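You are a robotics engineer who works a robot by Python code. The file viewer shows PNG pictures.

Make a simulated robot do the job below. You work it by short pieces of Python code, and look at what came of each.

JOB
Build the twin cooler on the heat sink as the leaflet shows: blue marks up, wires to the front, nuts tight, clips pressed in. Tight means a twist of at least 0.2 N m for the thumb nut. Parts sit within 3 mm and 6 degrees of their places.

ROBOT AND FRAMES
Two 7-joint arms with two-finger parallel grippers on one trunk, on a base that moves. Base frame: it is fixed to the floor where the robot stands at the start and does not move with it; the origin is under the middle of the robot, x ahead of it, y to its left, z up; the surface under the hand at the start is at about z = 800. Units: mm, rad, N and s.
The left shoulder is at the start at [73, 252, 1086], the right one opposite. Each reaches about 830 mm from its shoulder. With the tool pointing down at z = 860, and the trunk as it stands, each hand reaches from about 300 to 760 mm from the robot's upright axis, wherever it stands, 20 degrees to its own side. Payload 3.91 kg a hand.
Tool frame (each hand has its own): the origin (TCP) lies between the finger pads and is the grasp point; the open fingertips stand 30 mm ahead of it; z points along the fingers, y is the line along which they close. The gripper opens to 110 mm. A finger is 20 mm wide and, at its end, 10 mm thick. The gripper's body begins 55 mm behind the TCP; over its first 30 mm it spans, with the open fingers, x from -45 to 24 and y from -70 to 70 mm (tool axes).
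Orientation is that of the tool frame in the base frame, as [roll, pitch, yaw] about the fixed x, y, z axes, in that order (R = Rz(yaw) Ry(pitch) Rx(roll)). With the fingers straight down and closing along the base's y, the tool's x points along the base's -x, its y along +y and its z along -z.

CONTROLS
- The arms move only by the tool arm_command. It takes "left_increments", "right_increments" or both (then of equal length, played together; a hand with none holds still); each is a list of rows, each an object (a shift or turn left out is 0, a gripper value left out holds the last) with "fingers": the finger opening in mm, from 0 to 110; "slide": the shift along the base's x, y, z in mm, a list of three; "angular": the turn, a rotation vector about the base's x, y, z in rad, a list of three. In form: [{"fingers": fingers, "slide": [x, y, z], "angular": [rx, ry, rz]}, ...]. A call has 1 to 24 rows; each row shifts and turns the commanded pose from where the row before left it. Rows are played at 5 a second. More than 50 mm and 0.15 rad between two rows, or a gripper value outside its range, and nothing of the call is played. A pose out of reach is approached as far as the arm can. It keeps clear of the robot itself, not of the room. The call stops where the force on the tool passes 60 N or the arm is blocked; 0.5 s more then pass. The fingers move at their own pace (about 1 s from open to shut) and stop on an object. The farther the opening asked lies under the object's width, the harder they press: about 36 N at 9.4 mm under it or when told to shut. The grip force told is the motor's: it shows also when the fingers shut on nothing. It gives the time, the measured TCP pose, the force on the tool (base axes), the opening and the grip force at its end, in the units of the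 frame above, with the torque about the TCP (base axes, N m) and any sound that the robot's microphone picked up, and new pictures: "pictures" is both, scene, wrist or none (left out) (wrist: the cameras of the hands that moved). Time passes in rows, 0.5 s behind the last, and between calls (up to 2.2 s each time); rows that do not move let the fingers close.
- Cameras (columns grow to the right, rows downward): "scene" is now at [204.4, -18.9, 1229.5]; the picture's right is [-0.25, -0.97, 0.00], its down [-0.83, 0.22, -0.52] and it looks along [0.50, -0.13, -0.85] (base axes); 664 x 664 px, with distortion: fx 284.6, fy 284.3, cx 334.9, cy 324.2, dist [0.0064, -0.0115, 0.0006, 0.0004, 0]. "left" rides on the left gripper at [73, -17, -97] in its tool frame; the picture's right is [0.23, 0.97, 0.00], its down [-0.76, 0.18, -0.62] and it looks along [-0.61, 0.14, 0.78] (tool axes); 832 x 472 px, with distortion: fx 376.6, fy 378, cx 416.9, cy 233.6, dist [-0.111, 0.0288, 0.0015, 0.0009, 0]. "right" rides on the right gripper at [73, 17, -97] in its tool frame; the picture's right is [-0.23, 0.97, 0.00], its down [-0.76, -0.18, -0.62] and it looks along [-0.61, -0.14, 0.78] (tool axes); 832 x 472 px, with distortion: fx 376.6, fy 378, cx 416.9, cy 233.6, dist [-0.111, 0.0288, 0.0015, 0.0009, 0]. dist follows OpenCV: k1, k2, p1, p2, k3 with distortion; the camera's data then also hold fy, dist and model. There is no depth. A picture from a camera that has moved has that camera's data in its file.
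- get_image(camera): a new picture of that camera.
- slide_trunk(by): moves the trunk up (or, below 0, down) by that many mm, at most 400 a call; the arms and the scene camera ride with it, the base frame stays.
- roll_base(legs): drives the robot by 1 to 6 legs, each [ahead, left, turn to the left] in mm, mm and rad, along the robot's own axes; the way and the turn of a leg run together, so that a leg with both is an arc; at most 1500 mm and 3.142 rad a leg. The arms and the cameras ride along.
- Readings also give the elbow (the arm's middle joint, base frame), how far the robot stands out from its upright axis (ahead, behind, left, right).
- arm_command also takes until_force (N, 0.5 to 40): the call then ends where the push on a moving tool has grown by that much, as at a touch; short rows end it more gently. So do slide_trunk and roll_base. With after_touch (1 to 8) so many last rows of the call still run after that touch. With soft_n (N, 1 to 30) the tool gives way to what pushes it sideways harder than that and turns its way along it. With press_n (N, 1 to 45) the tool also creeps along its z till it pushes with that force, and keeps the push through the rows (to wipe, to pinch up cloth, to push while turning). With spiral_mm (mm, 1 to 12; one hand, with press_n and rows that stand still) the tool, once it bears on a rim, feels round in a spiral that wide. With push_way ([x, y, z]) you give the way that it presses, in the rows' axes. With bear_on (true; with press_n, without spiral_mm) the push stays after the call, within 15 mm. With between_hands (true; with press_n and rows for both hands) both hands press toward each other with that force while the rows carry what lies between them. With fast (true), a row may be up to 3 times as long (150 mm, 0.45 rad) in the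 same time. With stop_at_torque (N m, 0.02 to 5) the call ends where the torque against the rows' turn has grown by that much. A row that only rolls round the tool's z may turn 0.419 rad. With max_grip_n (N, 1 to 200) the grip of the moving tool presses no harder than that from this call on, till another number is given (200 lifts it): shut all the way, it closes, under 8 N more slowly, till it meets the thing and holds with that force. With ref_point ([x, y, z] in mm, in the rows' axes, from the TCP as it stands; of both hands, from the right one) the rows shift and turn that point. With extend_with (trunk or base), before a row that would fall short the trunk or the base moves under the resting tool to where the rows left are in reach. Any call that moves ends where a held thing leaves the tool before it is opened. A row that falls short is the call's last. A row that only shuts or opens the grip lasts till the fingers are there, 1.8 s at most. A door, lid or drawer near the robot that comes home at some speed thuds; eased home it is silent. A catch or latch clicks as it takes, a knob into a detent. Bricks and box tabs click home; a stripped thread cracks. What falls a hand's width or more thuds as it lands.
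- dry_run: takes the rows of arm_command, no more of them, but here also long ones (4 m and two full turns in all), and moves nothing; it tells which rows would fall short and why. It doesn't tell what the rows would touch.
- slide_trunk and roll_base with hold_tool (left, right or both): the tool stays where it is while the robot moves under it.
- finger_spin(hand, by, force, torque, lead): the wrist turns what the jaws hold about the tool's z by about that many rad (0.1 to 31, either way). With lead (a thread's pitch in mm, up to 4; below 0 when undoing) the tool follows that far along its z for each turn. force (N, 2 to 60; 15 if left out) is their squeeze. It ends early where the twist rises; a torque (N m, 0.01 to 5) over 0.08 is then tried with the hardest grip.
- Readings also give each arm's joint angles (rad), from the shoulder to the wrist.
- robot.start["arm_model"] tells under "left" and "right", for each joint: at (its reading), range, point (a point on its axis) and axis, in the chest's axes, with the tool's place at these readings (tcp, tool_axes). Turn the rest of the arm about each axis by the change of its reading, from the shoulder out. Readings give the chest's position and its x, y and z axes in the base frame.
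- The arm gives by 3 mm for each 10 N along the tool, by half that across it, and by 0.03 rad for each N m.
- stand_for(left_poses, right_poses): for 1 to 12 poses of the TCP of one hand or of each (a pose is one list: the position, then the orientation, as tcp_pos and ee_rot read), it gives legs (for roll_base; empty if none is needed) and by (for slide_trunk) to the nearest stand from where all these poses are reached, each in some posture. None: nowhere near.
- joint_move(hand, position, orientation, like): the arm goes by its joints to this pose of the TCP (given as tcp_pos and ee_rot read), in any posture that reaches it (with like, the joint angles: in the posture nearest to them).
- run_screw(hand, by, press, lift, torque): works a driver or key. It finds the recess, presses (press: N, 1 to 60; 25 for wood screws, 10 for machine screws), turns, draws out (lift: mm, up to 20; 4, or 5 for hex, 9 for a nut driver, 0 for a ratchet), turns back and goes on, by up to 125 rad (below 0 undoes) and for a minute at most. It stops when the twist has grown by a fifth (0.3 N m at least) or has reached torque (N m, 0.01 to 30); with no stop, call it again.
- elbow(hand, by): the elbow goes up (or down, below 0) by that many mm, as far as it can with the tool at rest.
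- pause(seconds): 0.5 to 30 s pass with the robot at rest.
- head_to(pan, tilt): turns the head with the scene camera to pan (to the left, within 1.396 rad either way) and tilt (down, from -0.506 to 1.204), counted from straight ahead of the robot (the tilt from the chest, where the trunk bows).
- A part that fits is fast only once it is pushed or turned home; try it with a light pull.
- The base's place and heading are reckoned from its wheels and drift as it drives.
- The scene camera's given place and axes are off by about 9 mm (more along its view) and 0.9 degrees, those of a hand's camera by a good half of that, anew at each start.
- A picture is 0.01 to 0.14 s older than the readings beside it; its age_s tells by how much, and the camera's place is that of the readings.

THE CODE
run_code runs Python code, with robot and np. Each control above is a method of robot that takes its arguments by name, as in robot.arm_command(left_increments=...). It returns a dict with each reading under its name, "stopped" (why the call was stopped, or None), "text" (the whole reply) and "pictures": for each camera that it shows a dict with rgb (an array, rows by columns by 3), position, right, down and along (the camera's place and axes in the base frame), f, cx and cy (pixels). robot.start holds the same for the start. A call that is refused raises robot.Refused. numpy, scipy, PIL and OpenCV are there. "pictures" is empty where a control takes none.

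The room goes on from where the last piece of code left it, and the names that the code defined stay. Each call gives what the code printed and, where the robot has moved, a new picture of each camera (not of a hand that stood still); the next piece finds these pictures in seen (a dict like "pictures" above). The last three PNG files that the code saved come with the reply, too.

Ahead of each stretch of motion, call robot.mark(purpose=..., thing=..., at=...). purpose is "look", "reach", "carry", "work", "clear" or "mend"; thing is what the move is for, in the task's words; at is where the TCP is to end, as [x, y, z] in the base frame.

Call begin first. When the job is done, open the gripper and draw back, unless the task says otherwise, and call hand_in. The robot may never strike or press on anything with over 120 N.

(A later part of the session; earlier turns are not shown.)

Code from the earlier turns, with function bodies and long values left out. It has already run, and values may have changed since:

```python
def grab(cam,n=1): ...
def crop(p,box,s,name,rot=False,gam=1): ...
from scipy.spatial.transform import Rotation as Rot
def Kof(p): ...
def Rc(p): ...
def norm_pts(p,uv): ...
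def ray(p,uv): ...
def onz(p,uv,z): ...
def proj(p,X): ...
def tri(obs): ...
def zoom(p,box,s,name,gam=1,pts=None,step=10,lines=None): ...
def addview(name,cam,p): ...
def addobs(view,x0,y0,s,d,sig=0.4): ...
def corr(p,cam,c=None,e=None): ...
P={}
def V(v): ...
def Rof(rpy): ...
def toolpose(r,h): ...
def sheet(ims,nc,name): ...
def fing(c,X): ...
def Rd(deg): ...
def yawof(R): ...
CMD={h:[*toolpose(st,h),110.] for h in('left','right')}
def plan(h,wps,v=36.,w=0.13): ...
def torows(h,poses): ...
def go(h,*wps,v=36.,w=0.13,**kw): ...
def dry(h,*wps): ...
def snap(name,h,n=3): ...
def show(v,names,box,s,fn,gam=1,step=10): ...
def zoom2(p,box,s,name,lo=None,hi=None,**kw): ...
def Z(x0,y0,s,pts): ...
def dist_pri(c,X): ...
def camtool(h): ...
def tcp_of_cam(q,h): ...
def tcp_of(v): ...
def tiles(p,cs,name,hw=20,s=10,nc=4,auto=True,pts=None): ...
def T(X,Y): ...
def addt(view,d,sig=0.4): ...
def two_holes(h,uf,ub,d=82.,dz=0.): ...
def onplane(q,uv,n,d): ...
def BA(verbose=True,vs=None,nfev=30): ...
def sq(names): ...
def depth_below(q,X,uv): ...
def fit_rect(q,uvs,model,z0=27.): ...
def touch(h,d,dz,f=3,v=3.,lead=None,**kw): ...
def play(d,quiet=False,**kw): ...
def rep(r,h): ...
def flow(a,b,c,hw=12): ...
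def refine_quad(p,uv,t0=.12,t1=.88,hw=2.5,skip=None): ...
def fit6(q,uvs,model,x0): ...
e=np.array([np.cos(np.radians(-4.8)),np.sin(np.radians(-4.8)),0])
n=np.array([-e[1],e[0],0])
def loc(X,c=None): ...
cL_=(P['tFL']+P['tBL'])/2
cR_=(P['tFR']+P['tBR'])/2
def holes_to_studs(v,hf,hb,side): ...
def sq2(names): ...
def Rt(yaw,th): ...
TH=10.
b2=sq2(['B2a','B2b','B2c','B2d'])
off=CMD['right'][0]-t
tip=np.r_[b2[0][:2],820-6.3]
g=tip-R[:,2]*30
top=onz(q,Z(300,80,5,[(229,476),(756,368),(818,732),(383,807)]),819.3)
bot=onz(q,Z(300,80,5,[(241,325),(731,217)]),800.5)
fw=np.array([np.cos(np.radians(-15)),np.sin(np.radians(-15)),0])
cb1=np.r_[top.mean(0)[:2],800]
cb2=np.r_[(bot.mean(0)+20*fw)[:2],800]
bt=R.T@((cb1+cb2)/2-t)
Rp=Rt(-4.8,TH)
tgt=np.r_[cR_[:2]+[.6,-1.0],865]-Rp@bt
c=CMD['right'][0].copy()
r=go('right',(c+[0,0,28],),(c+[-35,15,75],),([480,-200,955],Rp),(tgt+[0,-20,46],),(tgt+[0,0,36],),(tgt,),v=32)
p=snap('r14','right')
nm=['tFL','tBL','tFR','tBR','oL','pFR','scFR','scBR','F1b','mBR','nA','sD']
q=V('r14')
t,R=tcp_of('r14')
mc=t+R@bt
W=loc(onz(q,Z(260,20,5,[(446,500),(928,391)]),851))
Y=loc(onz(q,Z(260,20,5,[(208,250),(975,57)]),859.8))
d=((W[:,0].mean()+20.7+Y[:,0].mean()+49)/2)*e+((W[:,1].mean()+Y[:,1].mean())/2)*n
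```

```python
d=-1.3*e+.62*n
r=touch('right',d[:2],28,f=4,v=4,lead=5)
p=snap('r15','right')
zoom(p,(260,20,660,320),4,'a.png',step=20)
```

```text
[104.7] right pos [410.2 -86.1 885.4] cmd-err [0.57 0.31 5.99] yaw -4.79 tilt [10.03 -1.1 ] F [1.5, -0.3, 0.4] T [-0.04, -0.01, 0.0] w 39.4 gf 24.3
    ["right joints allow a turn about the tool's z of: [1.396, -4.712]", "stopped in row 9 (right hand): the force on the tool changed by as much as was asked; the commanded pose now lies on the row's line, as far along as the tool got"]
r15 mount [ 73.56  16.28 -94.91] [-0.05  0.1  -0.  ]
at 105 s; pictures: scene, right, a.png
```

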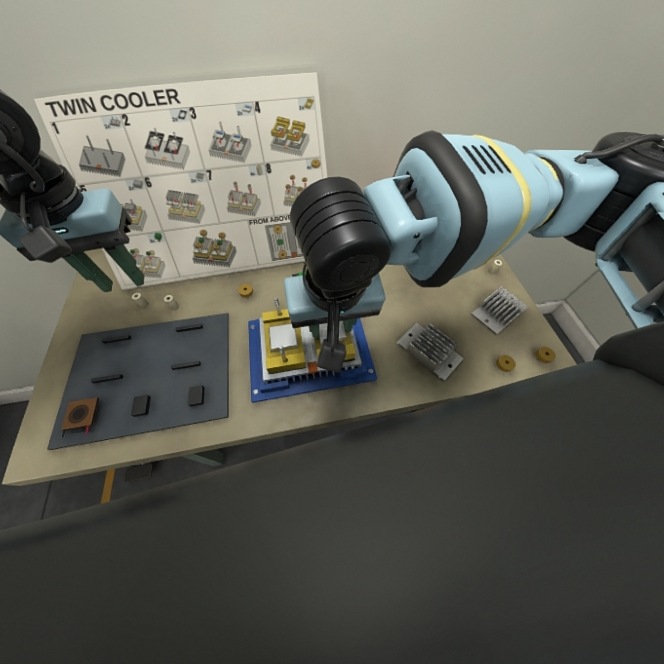

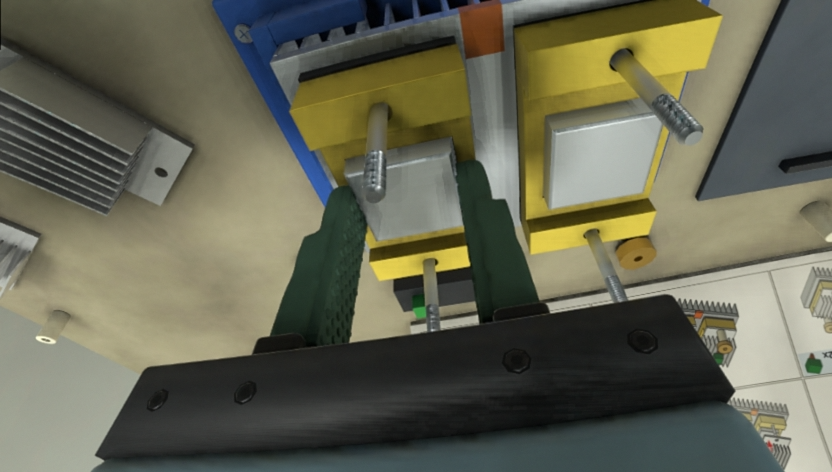

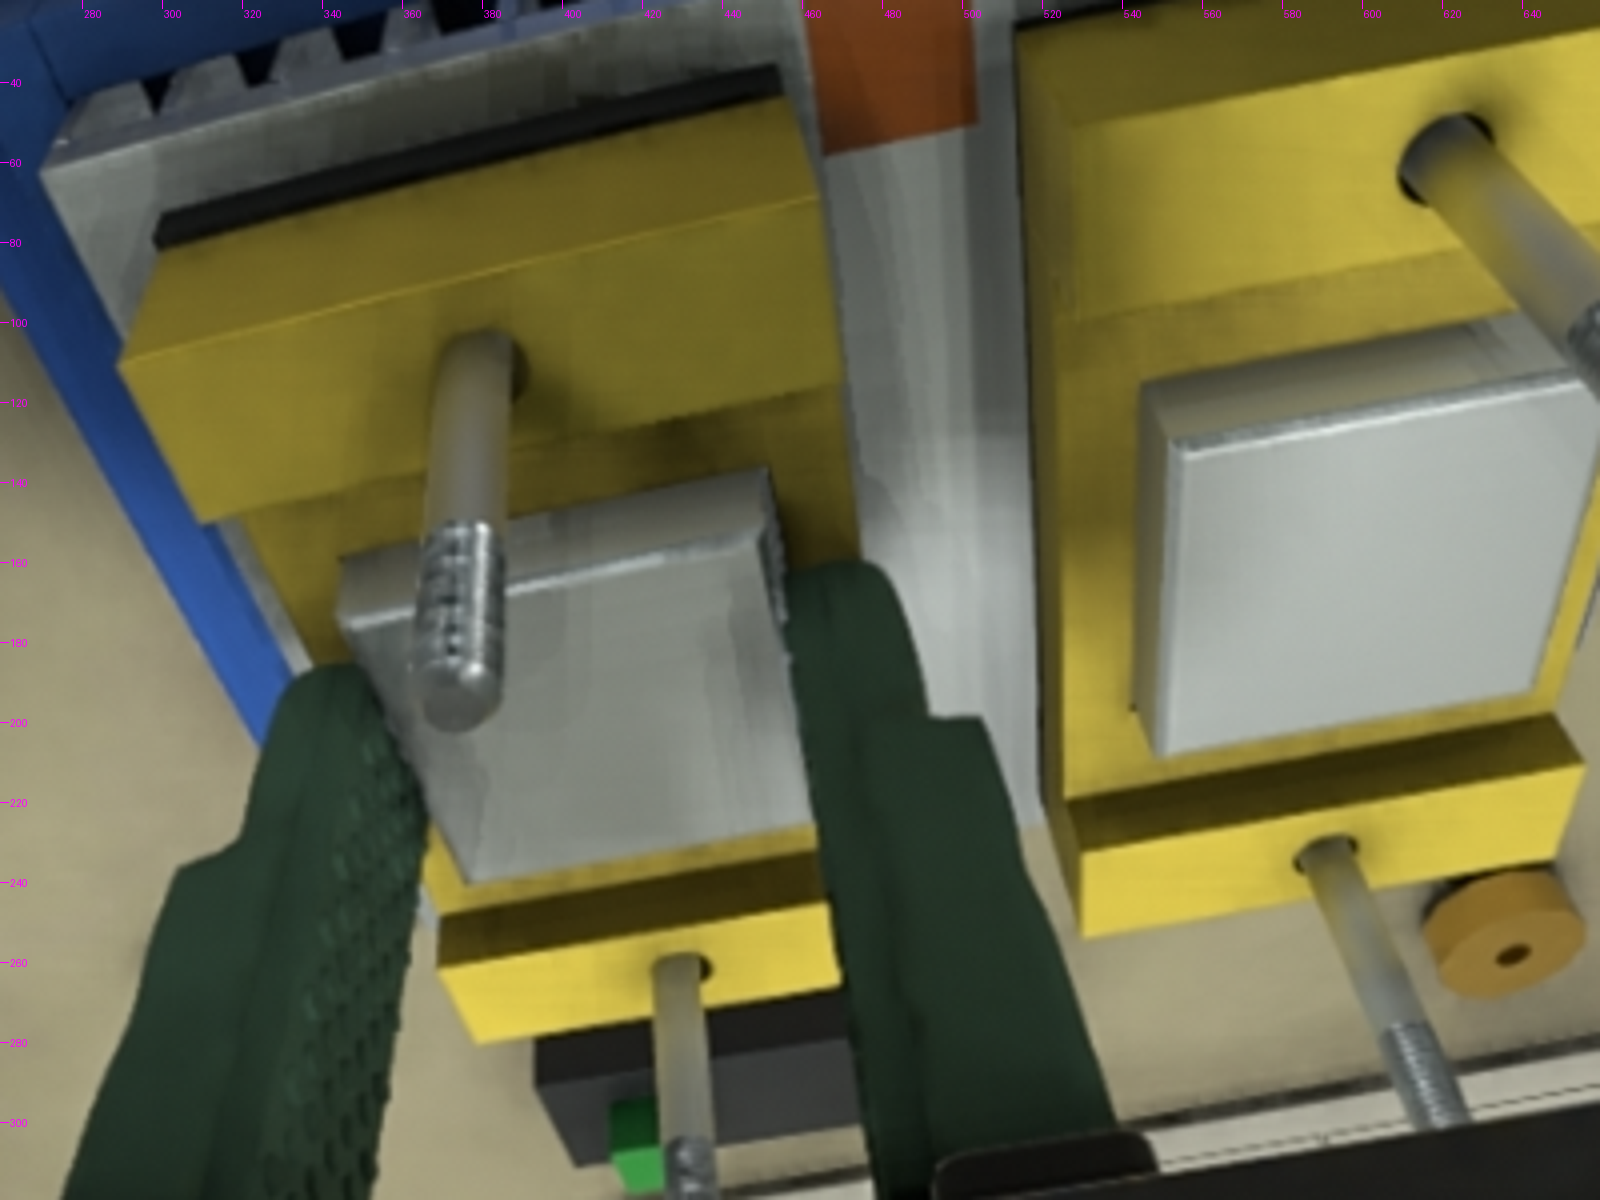

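```python
robot.mark(purpose='clear',thing='second aluminium block',at=[410,-86,940])
r=go('right',(None,None,50))
f1=(P['F1b']+P['F1f'])/2; d=P['F1b']-P['F1f']; a1=np.degrees(np.arctan2(d[1],d[0]));print(f1,a1)
c=CMD['right'][0].copy()
robot.mark(purpose='reach',thing='finned plate',at=[*f1[:2],836])
r=go('right',([c[0],c[1],915],),([c[0]-3,c[1]-25,938],Rt(-2,7),60),([385,-190,930],Rd(20),74),([*f1[:2],890],Rd(a1)),v=32)
p=snap('r16','right')
show('r16',['F1b','F1f','F1c1','F1c2','F1c3','F1c4'],(260,0,560,260),5,'a.png',step=20)
```

```text
[105.2] right pos [410.1 -86.  885.4] cmd-err [0.47 0.41 0.  ] yaw -4.79 tilt [10.03 -1.1 ] F [-0.3, -0.3, -0.2] T [0.01, 0.0, 0.01] w 50.6 gf 0.0
    ["right joints allow a turn about the tool's z of: [1.396, -4.712]"]
[ 361.43 -246.26  803.66] 28.837735478991416
[107.5] right pos [ 363.7 -246.9  888.4] cmd-err [ 2.27 -0.64 -1.6 ] yaw 28.74 tilt [0.18 0.14] F [-0.2, 0.5, 0.4] T [0.02, -0.03, -0.03] w 73.5 gf 0.0
    ["right joints allow a turn about the tool's z of: [2.094, -3.665]"]
r16 mount [ 72.47  19.02 -96.18] [ 0.03  0.21 -0.02]
at 107 s; pictures: scene, right, a.png
```

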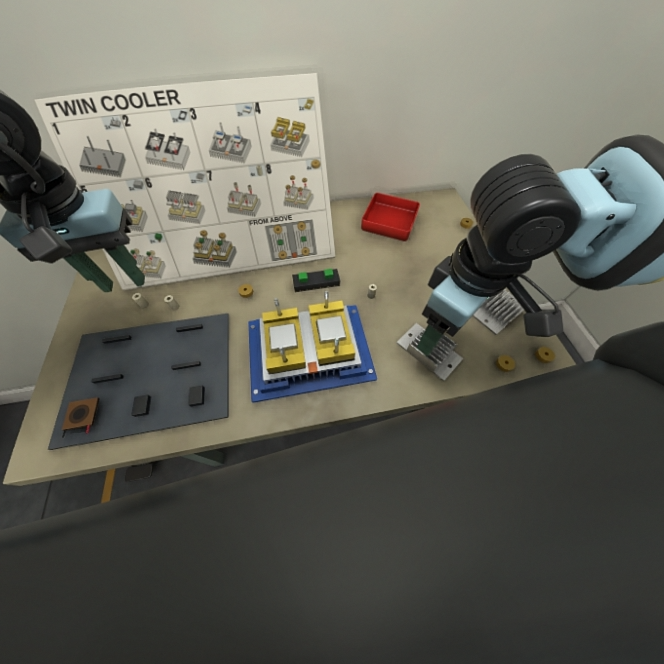

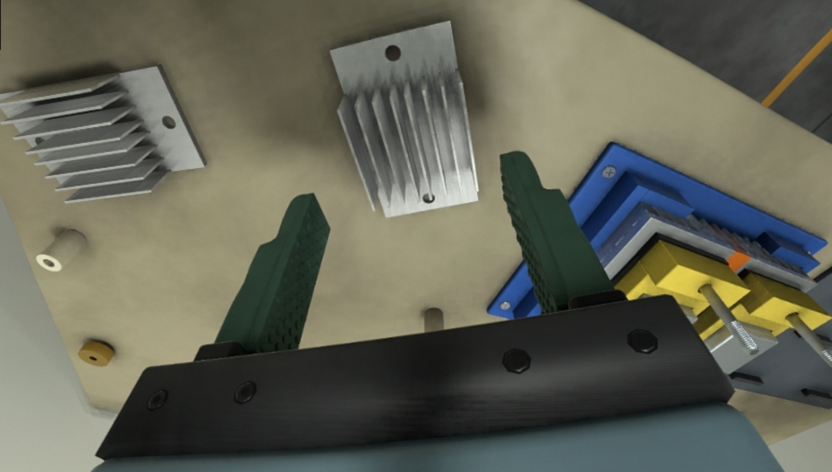

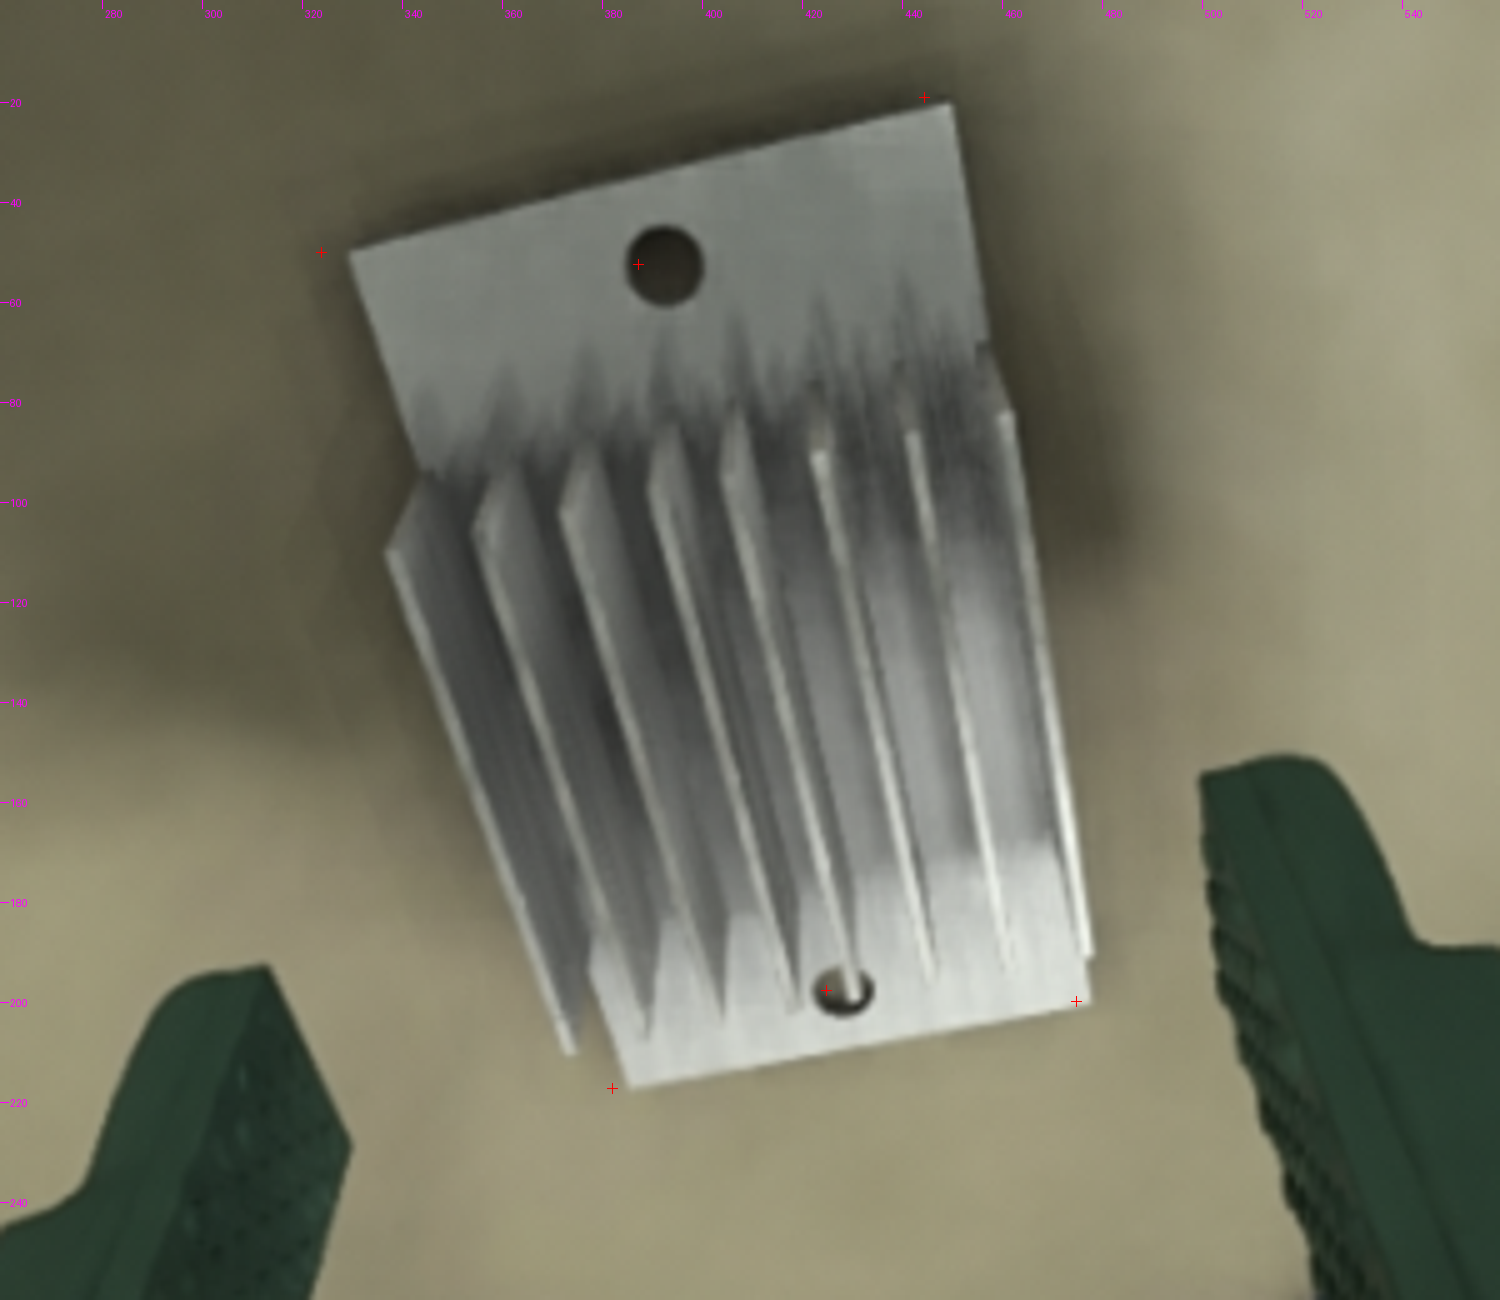

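```python
addobs('r16',260,0,5,dict(F1f=(665,266),F1b=(843,991),F1c3=(951,103),F1c4=(349,253),F1c1=(631,1090),F1c2=(1091,1003)))
addobs('r16',0,0,1,dict(F2f=(168.5,122.3),sD=(49,262.5),scFR=(609.3,172),scBR=(504.7,305.7),nB=(95.5,356.7)),1.)
BA(False)
q=V('r16');t,R=tcp_of('r16')
f1=(P['F1b']+P['F1f'])/2; d=P['F1b']-P['F1f']; a1=np.degrees(np.arctan2(d[1],d[0]));print(t,yawof(R),f1,a1)
ft=onz(q,Z(260,0,5,[(391,551),(478,531),(565,512),(653,487),(727,472),(820,453),(912,430),(1007,411),(571,1055),(1089,956)]),f1[2]+22)
print((ft-f1)@Rot.from_euler('z',a1,degrees=True).as_matrix())
off=CMD['right'][0]-t
tgt=np.r_[f1[:2],836.5]+off
r=go('right',(tgt+[0,0,30],Rd(yawof(CMD['right'][1])+a1-yawof(R)),68),(tgt,),v=22)
r=go('right',(None,None,46),max_grip_n=25)
robot.mark(purpose='carry',thing='finned plate',at=[*cL_[:2],896])
c=CMD['right'][0].copy()
r=go('right',(c+[0,0,30],),(c+[8,20,90],Rd(20)),([395,-150,957],Rd(5)),([cL_[0]-.3,cL_[1]-1,955],Rd(-4.8)),v=32)
p=snap('r17','right')
zoom(p,(260,0,560,320),4.5,'a.png',step=20)
q=V('r17'); nm=['tFR','tBR','oR','pFR','pFL','scBL','sB','sA','sC','mBR','nA','sD']
tiles(p,list(proj(q,[P[n_] for n_ in nm])),'b.png')
```

```text
cost 199.6 rms 0.32 big: [('l12', 'tFL', array([0.6, 1.2])), ('r4', 'sC', array([1.4, 0.6])), ('r8', 'B1b', array([1.4, 0. ])), ('r8', 'B1c', array([-1.3,  0.8])), ('r10', 'sB', array([0.1, 1.9])), ('r10', 'mBR', array([-1.5,  0. ]))] GP [ 0.81  9.79 29.51] [0.15 0.08 0.55] fing rms 0.53
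left mount [ 71.05 -11.78 -97.45] [ 0.3  -0.31  0.23] sd [0.15 0.32 0.35]
right mount [ 81.42  21.26 -99.08] [-0.49  0.43 -0.15] sd [0.18 0.36 0.41]
[ 363.43 -246.65  887.6 ] 28.769191111117816 [ 361.31 -246.05  803.73] 28.63070902843058
[[-28.03 -27.21  22.  ]
 [-27.96 -19.15  22.  ]
 [-27.83 -11.24  22.  ]
 [-28.23  -3.21  22.  ]
 [-28.07   3.32  22.  ]
 [-27.92  11.44  22.  ]
 [-28.16  19.47  22.  ]
 [-28.04  27.6   22.  ]
 [ 28.03 -27.25  22.  ]
 [ 27.78  27.48  22.  ]]
[108.8] right pos [ 360.1 -245.1  835.9] cmd-err [ 0.79  0.56 -3.  ] yaw 28.85 tilt [0.18 0.14] F [-0.4, -0.3, -0.3] T [-0.04, 0.01, 0.01] w 67.5 gf 0.1
    ["right joints allow a turn about the tool's z of: [2.269, -3.84]"]
[109.5] right pos [ 360.1 -245.1  836.1] cmd-err [ 0.79  0.56 -2.8 ] yaw 28.85 tilt [0.18 0.14] F [-0.5, 0.7, -0.3] T [0.03, -0.04, 0.01] w 55.0 gf 24.2
    ["right joints allow a turn about the tool's z of: [2.269, -3.84]"]
[112.1] right pos [421.4 -10.  951.4] cmd-err [ 1.05  1.66 -3.6 ] yaw -4.79 tilt [ 0.05 -0.04] F [0.3, 0.4, -1.0] T [0.02, 0.0, -0.02] w 55.1 gf 24.2
    ["right joints allow a turn about the tool's z of: [1.222, -4.538]"]
r17 mount [ 71.62  16.31 -98.08] [-0.01  0.27  0.06]
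at 112 s; pictures: scene, right, a.png, b.png
```

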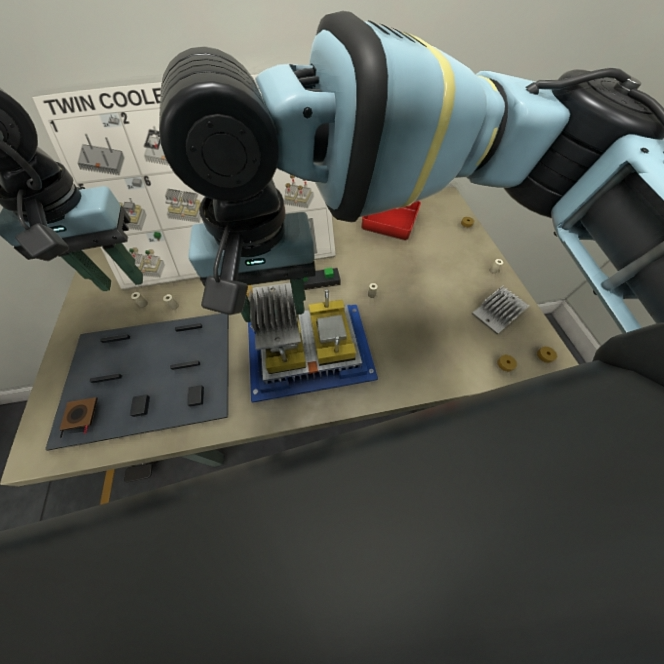

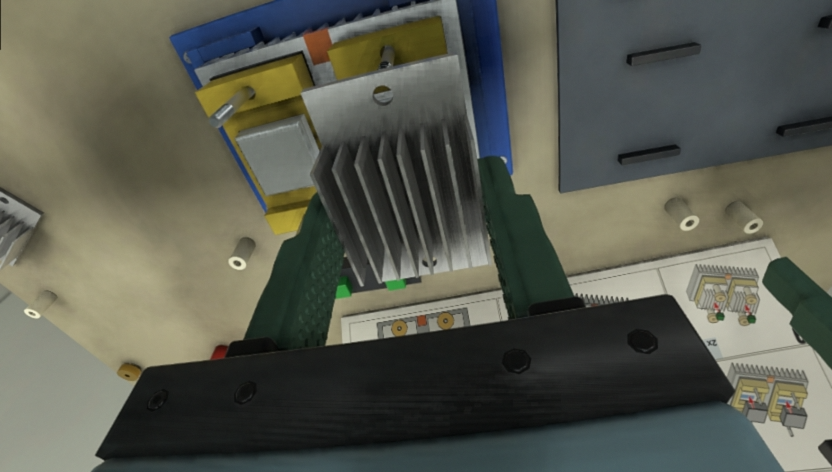

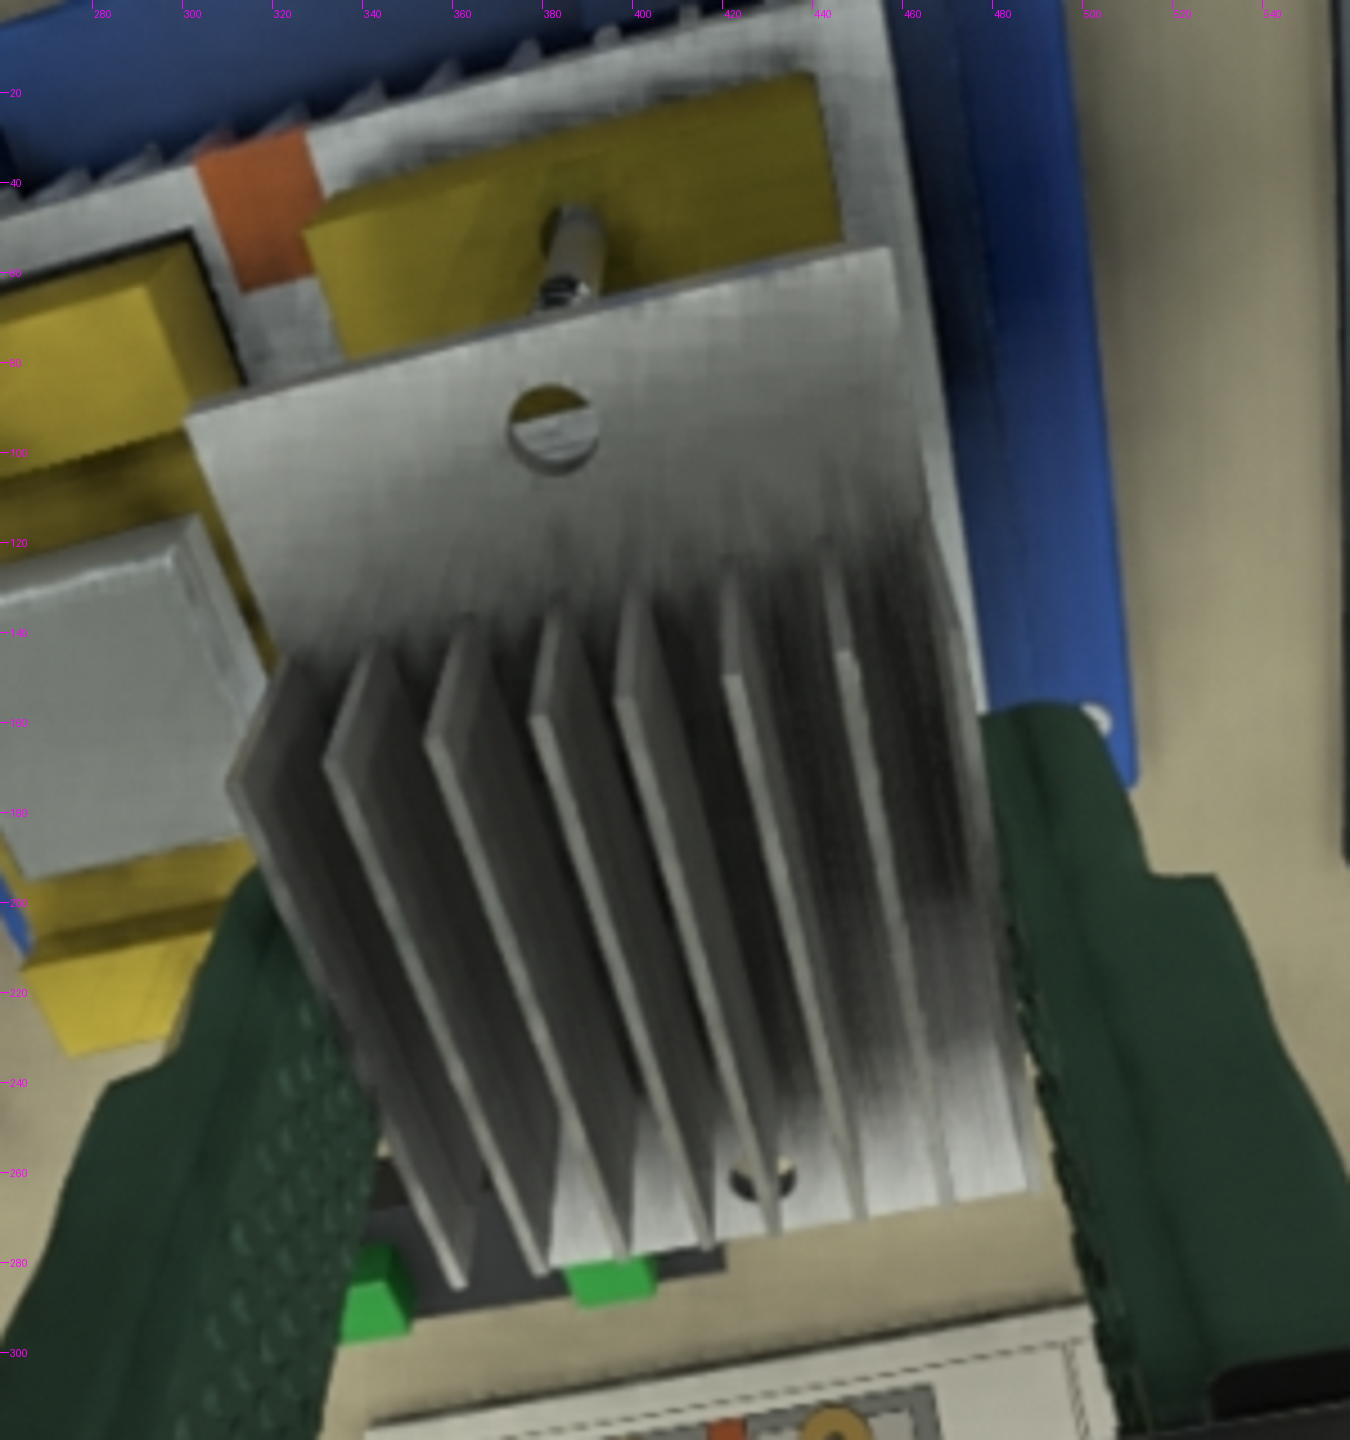

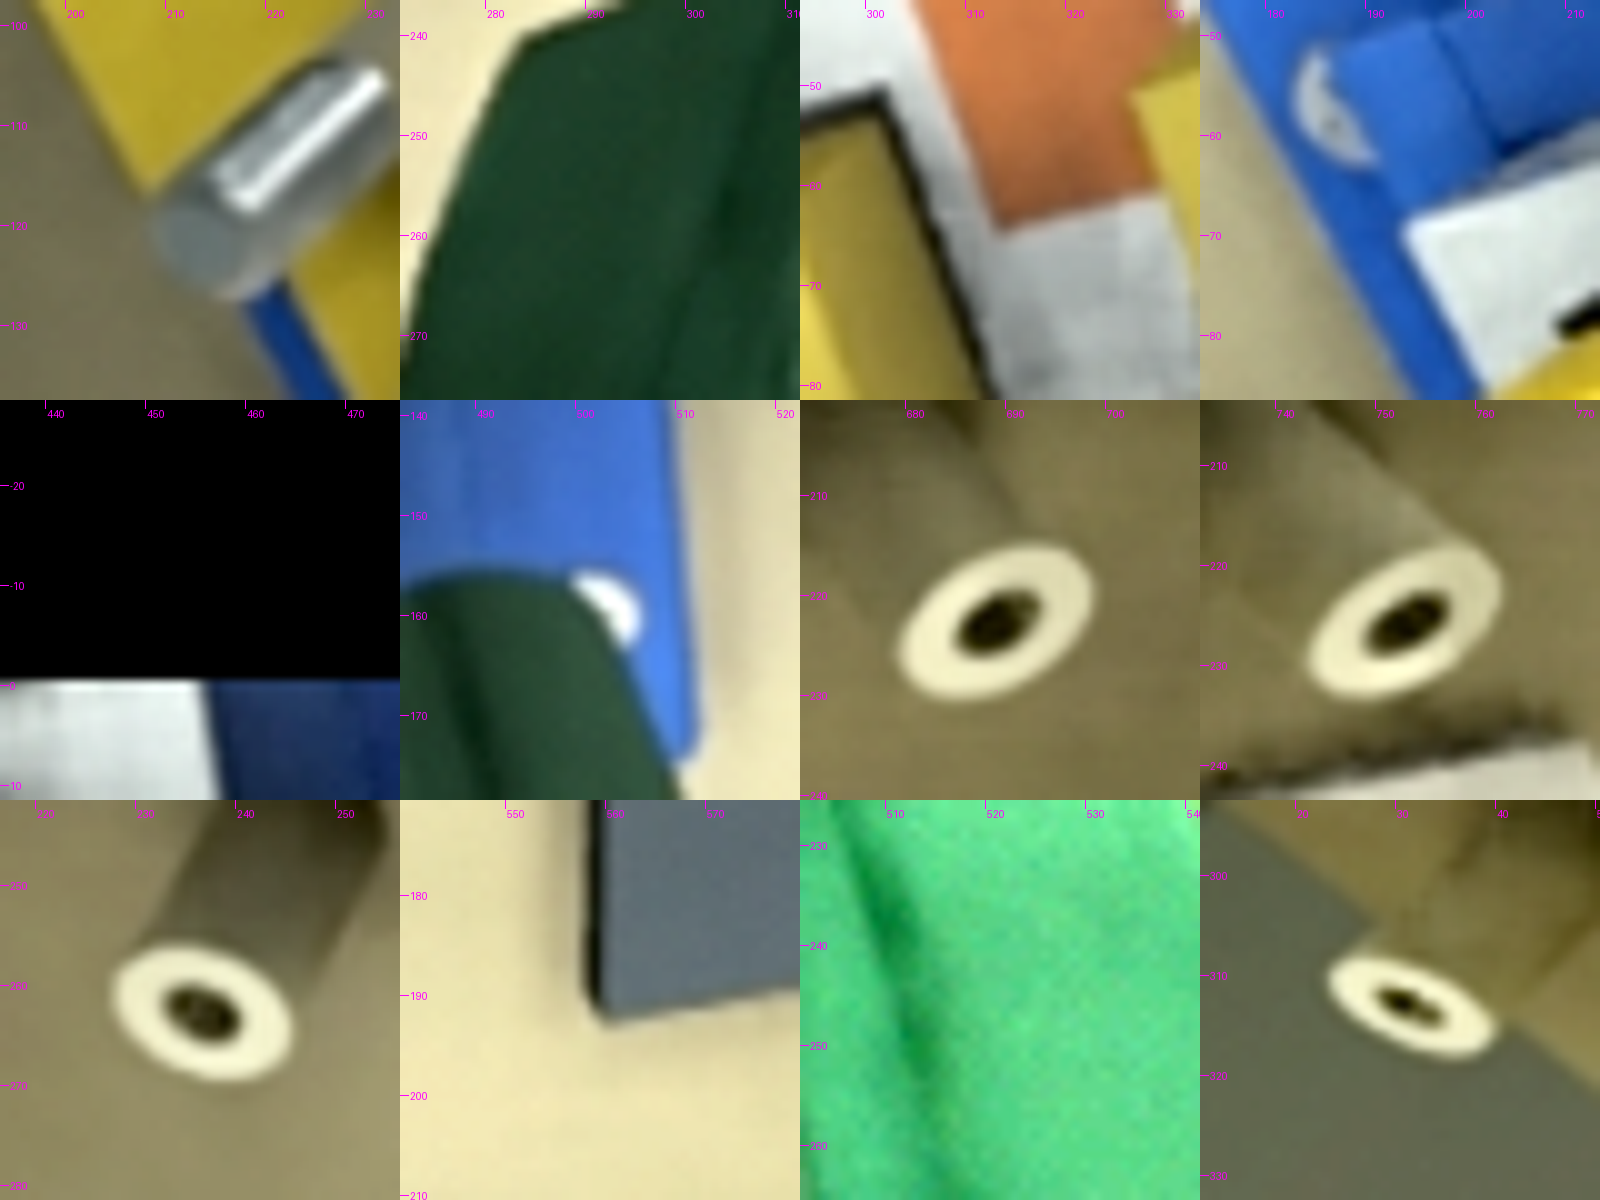

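```python
addt('r17',dict(tFR=(192,238),oR=(999,236),pFR=(1403,227),sB=(996,622),sA=(1405,623),sC=(202,1013),mBR=(604,1026),sD=(1411,1007)))
addobs('r15',260,20,4,dict(tFR=(458,708),oL=(978,124),pFR=(41,174),nA=(1513,955)),.6);addobs('r15',0,0,1,dict(scFR=(243.3,33.7),sD=(46.5,339.5),tFL=(694.7,137.3)),1.2)
BA(False)
print('block2 corner',tri([(V('r17'),Z(260,0,4.5,[(27,879)])[0]),(V('r15'),Z(260,20,4,[(468,883)])[0])]))
print('block1 corner',tri([(V('r15'),Z(260,20,4,[(1165,758)])[0]),(V('r14'),Z(260,20,5,[(1380,744)])[0])]))
hf,hb=Z(260,0,4.5,[(554,429),(762,1177)])
d,dy=holes_to_studs('r17',hf,hb,'L');print(d,dy)
print(onz(camtool('right'),Z(260,0,4.5,[(186,417),(892,253)]),33))
```

```text
cost 208.2 rms 0.32 big: [('l12', 'tFL', array([0.7, 1.3])), ('l12', 'pFL', array([1.2, 0.4])), ('r4', 'sC', array([1.3, 0.5])), ('r8', 'B1b', array([1.4, 0. ])), ('r8', 'B1c', array([-1.3,  0.8])), ('r10', 'sB', array([0.1, 1.9])), ('r10', 'mBR', array([-1.5,  0.1]))] GP [ 0.82  9.8  29.55] [0.15 0.08 0.54] fing rms 0.54
left mount [ 71.07 -11.78 -97.44] [ 0.3  -0.32  0.23] sd [0.15 0.32 0.35]
right mount [ 81.42  21.32 -99.09] [-0.48  0.41 -0.15] sd [0.17 0.35 0.4 ]
block2 corner (array([ 433.13, -107.45,  859.51]), [array([-0.2,  0.2]), array([ 0.2, -0.2])])
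block1 corner (array([437.22, -32.5 , 861.39]), [array([-0.3,  0.1]), array([ 0.3, -0.1])])
tcp [421.9   -9.75 951.32] -4.859438714611053 [-0.26 -0.1 ] cmd [420.35 -11.66 955.  ] holes [40.4   0.21 33.07] [-41.6   -0.07  33.07]
front [ -1.59  -1.18 -18.7 ] back [ -1.49  -0.78 -18.33]
[ -1.54  -0.98 -18.51] 0.28112176397658556
[[ 48.29 -27.7   33.  ]
 [ 47.69  28.22  33.  ]]
at 112 s; pictures: none, as the robot has not moved
```

```python
r=touch('right',d[:2],58,f=7,v=10,lead=7,R=Rd(yawof(CMD['right'][1])+dy))
p=snap('r18','right')
zoom(p,(150,0,620,330),3.3,'a.png',step=20)
```

```text
[114.3] right pos [420.4 -10.6 922. ] cmd-err [ 1.59  2.04 25.  ] yaw -4.39 tilt [ 0.23 -0.04] F [0.5, -0.2, -1.9] T [0.02, 0.03, 0.02] w 55.2 gf 21.2
    ["right joints allow a turn about the tool's z of: [1.222, -4.538]", "stopped in row 5 (right hand): the force on the tool changed by as much as was asked; the commanded pose now lies on the row's line, as far along as the tool got"]
r18 mount [ 73.22  15.47 -96.  ] [-0.07  0.18 -0.  ]
at 114 s; pictures: scene, right, a.png
```

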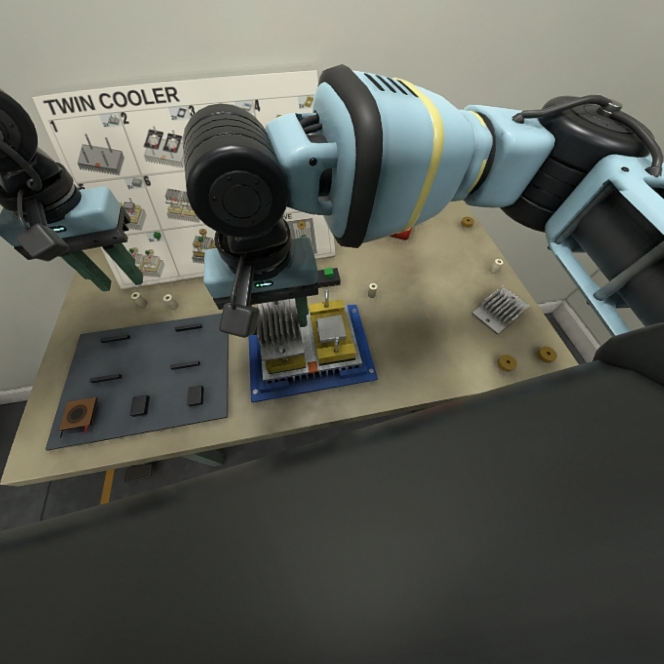

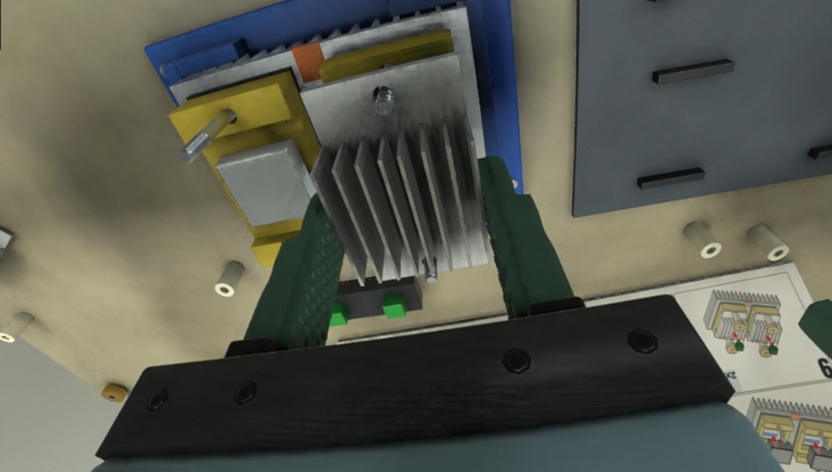

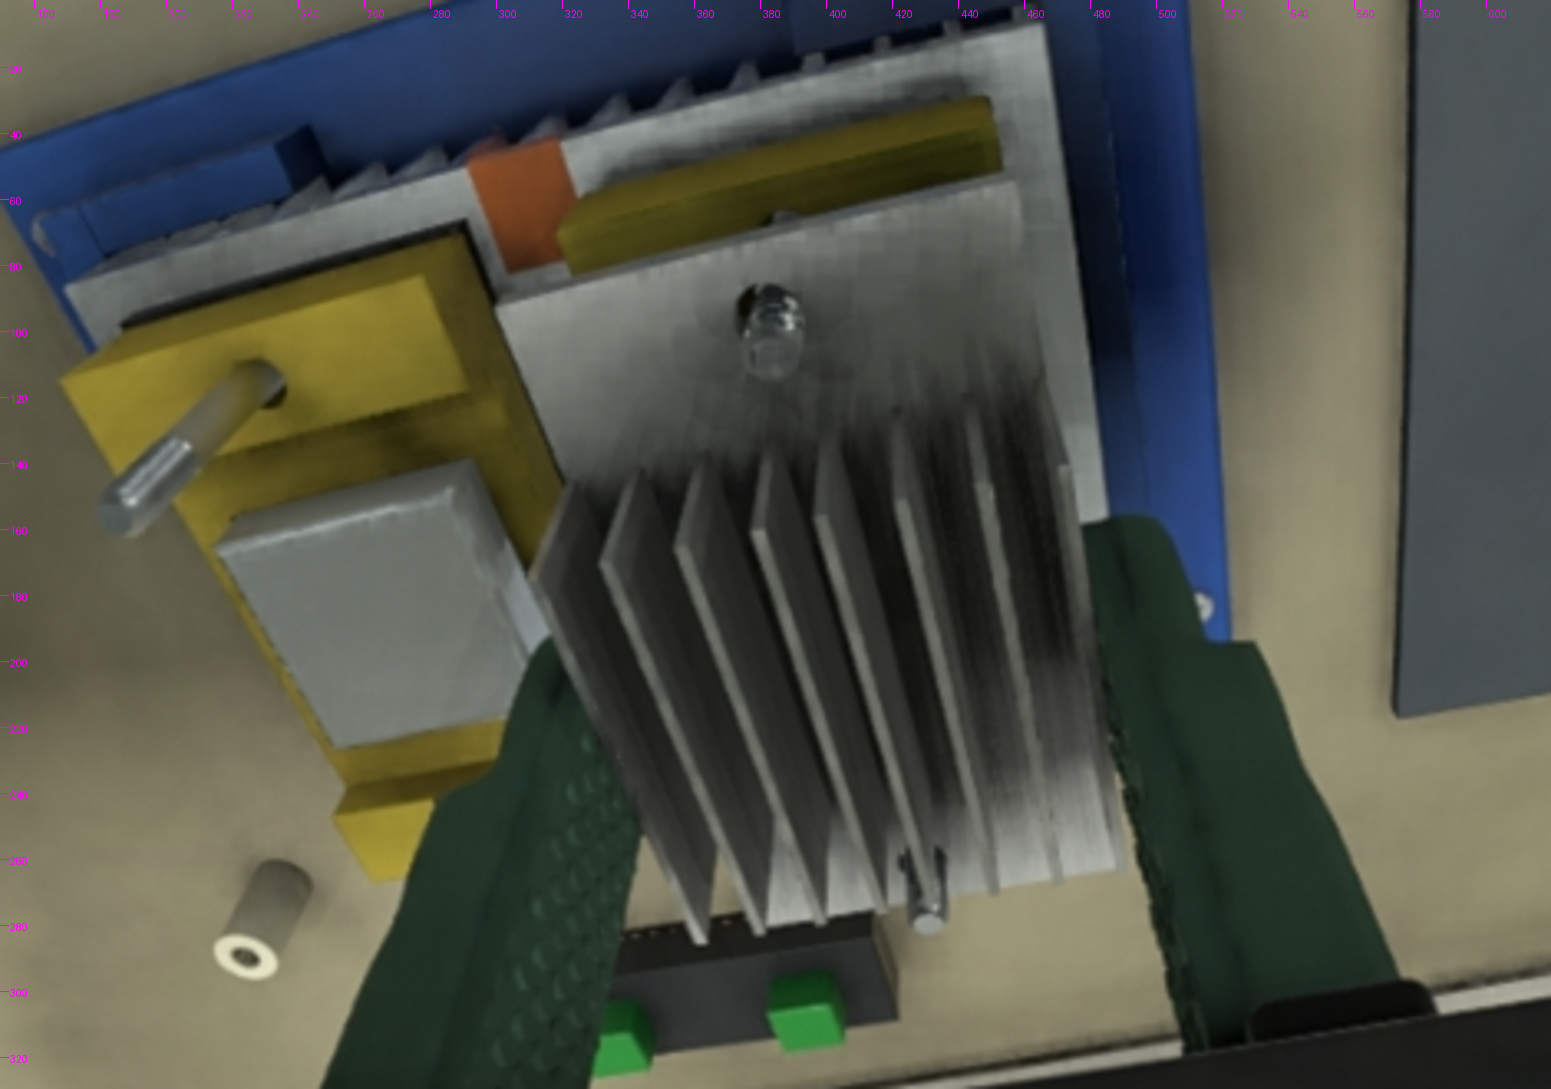

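```python
r=touch('right',[0,.4],29,f=8,v=8,lead=5)
p=snap('r19','right')
zoom(p,(150,0,620,330),3.3,'a.png',step=20)
```

```text
[116.4] right pos [419.1 -11.  897.7] cmd-err [0.29 1.24 4.7 ] yaw -4.39 tilt [ 0.34 -0.05] F [0.3, 0.7, 2.1] T [-0.03, -0.13, 0.04] w 55.2 gf 21.1
    ["right joints allow a turn about the tool's z of: [1.396, -4.538]", "stopped in row 5 (right hand): the force on the tool changed by as much as was asked; the commanded pose now lies on the row's line, as far along as the tool got"]
r19 mount [ 73.05  17.08 -95.65] [-0.05  0.19 -0.06]
at 116 s; pictures: scene, right, a.png
```

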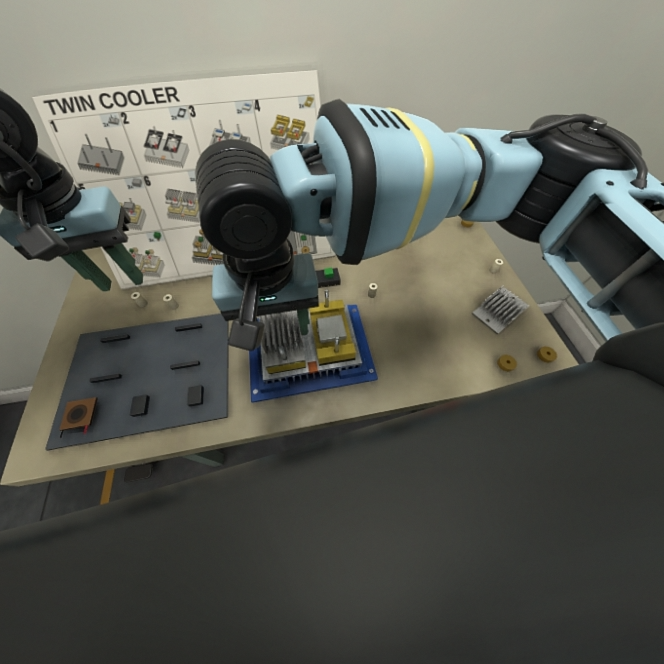

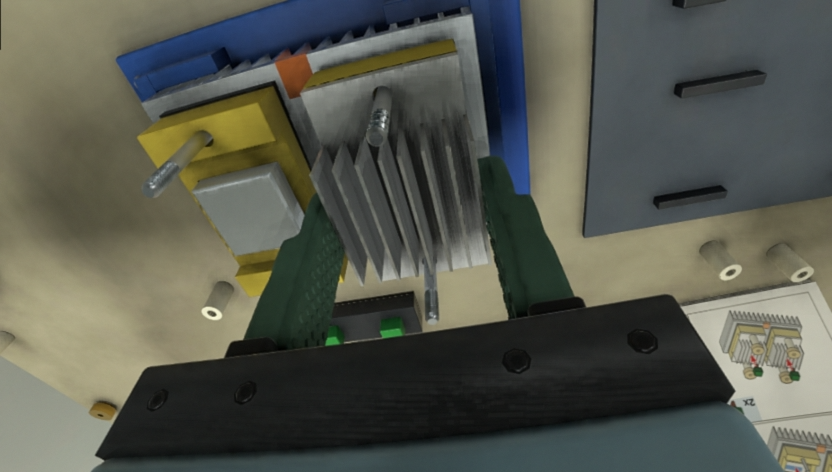

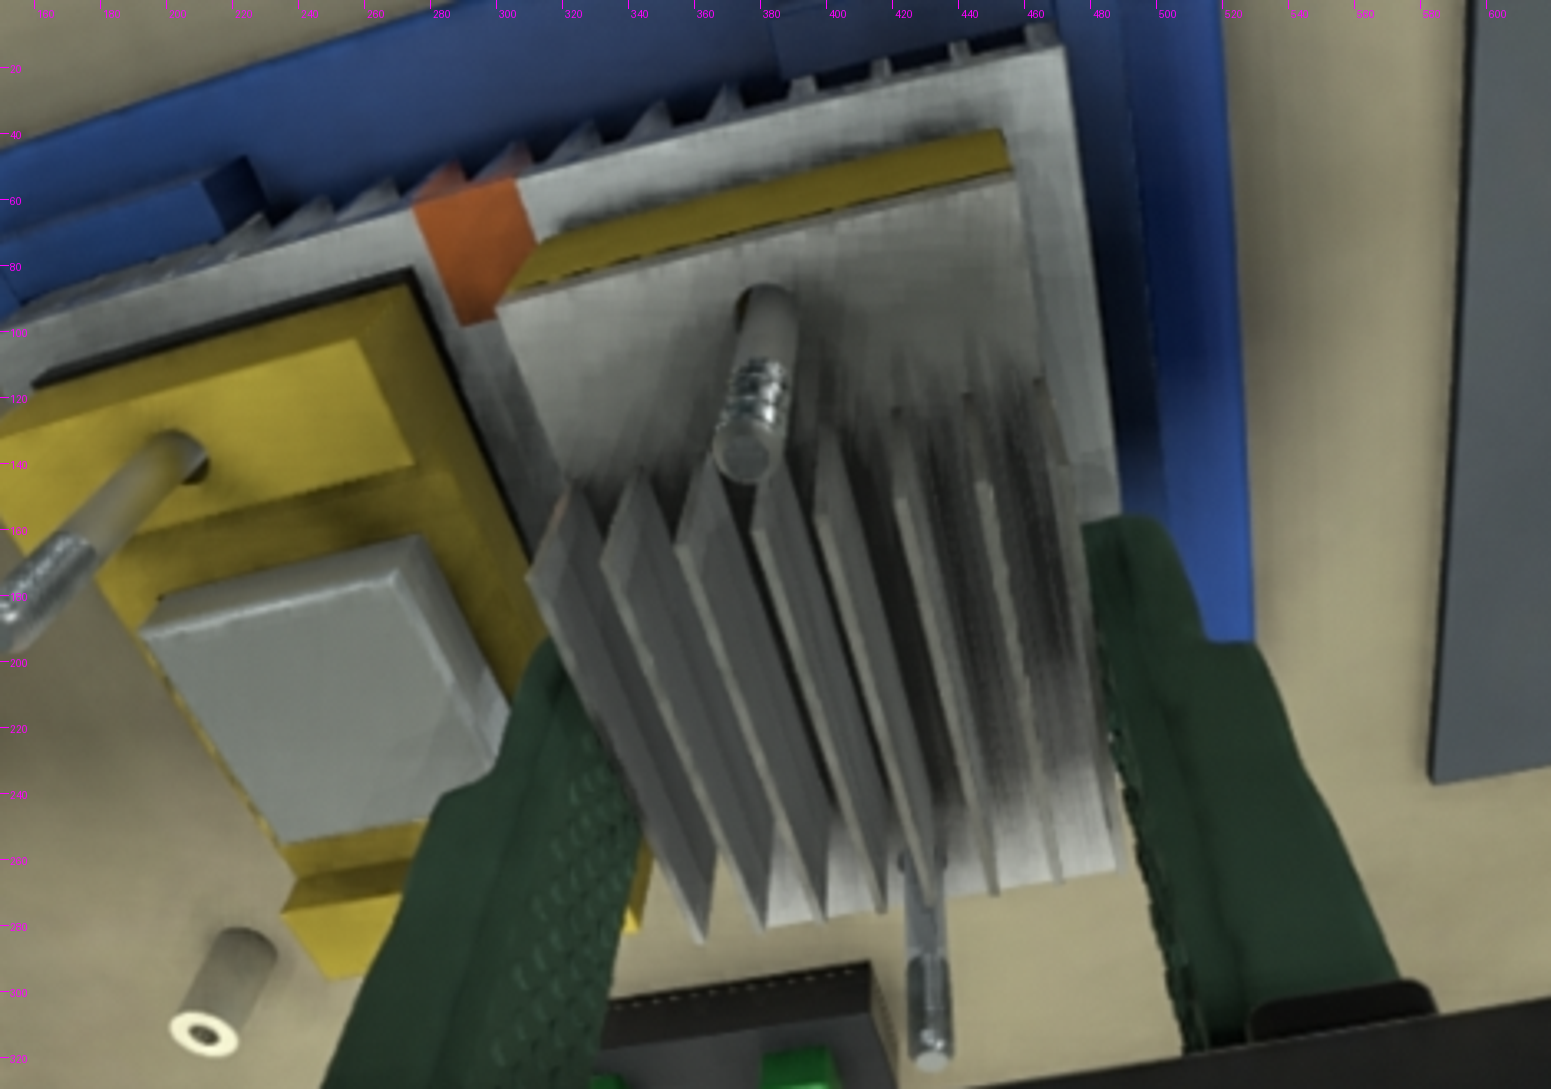

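```python
robot.mark(purpose='clear',thing='finned plate',at=[419,-12,945])
r=go('right',(None,None,66))
f2=(P['F2b']+P['F2f'])/2; d=P['F2b']-P['F2f']; a2=np.degrees(np.arctan2(d[1],d[0]));print(f2,a2)
c=CMD['right'][0].copy()
robot.mark(purpose='reach',thing='second finned plate',at=[*f2[:2],836])
r=go('right',([c[0],c[1],930],),([c[0],c[1]-20,948],None,74),([412,-200,945],Rd(-25)),([f2[0],f2[1]+15,912],Rd(a2)),([*f2[:2],885],),v=36)
p=snap('r20','right')
show('r20',['F2b','F2f','F2c1','F2c2','F2c3','sD','nD'],(160,0,700,320),3,'a.png',step=20)
```

```text
[117.0] right pos [420.8 -11.5 897.5] cmd-err [ 1.99  0.74 -0.2 ] yaw -4.33 tilt [-0.11  0.04] F [0.0, -0.8, 0.2] T [0.02, 0.03, -0.01] w 66.4 gf 0.0
    ["right joints allow a turn about the tool's z of: [1.396, -4.538]"]
[ 403.18 -410.87  803.73] -68.15119765682799
[120.2] right pos [ 404.4 -409.7  882.6] cmd-err [ 1.22  1.17 -2.4 ] yaw -68.45 tilt [-0.2 -0.2] F [0.6, -1.0, 0.4] T [0.0, -0.01, 0.0] w 74.1 gf 0.0
    ["right joints allow a turn about the tool's z of: [1.047, -4.712]"]
r20 mount [ 72.3   16.9  -97.72] [ 0.03  0.17 -0.08]
at 120 s; pictures: scene, right, a.png
```

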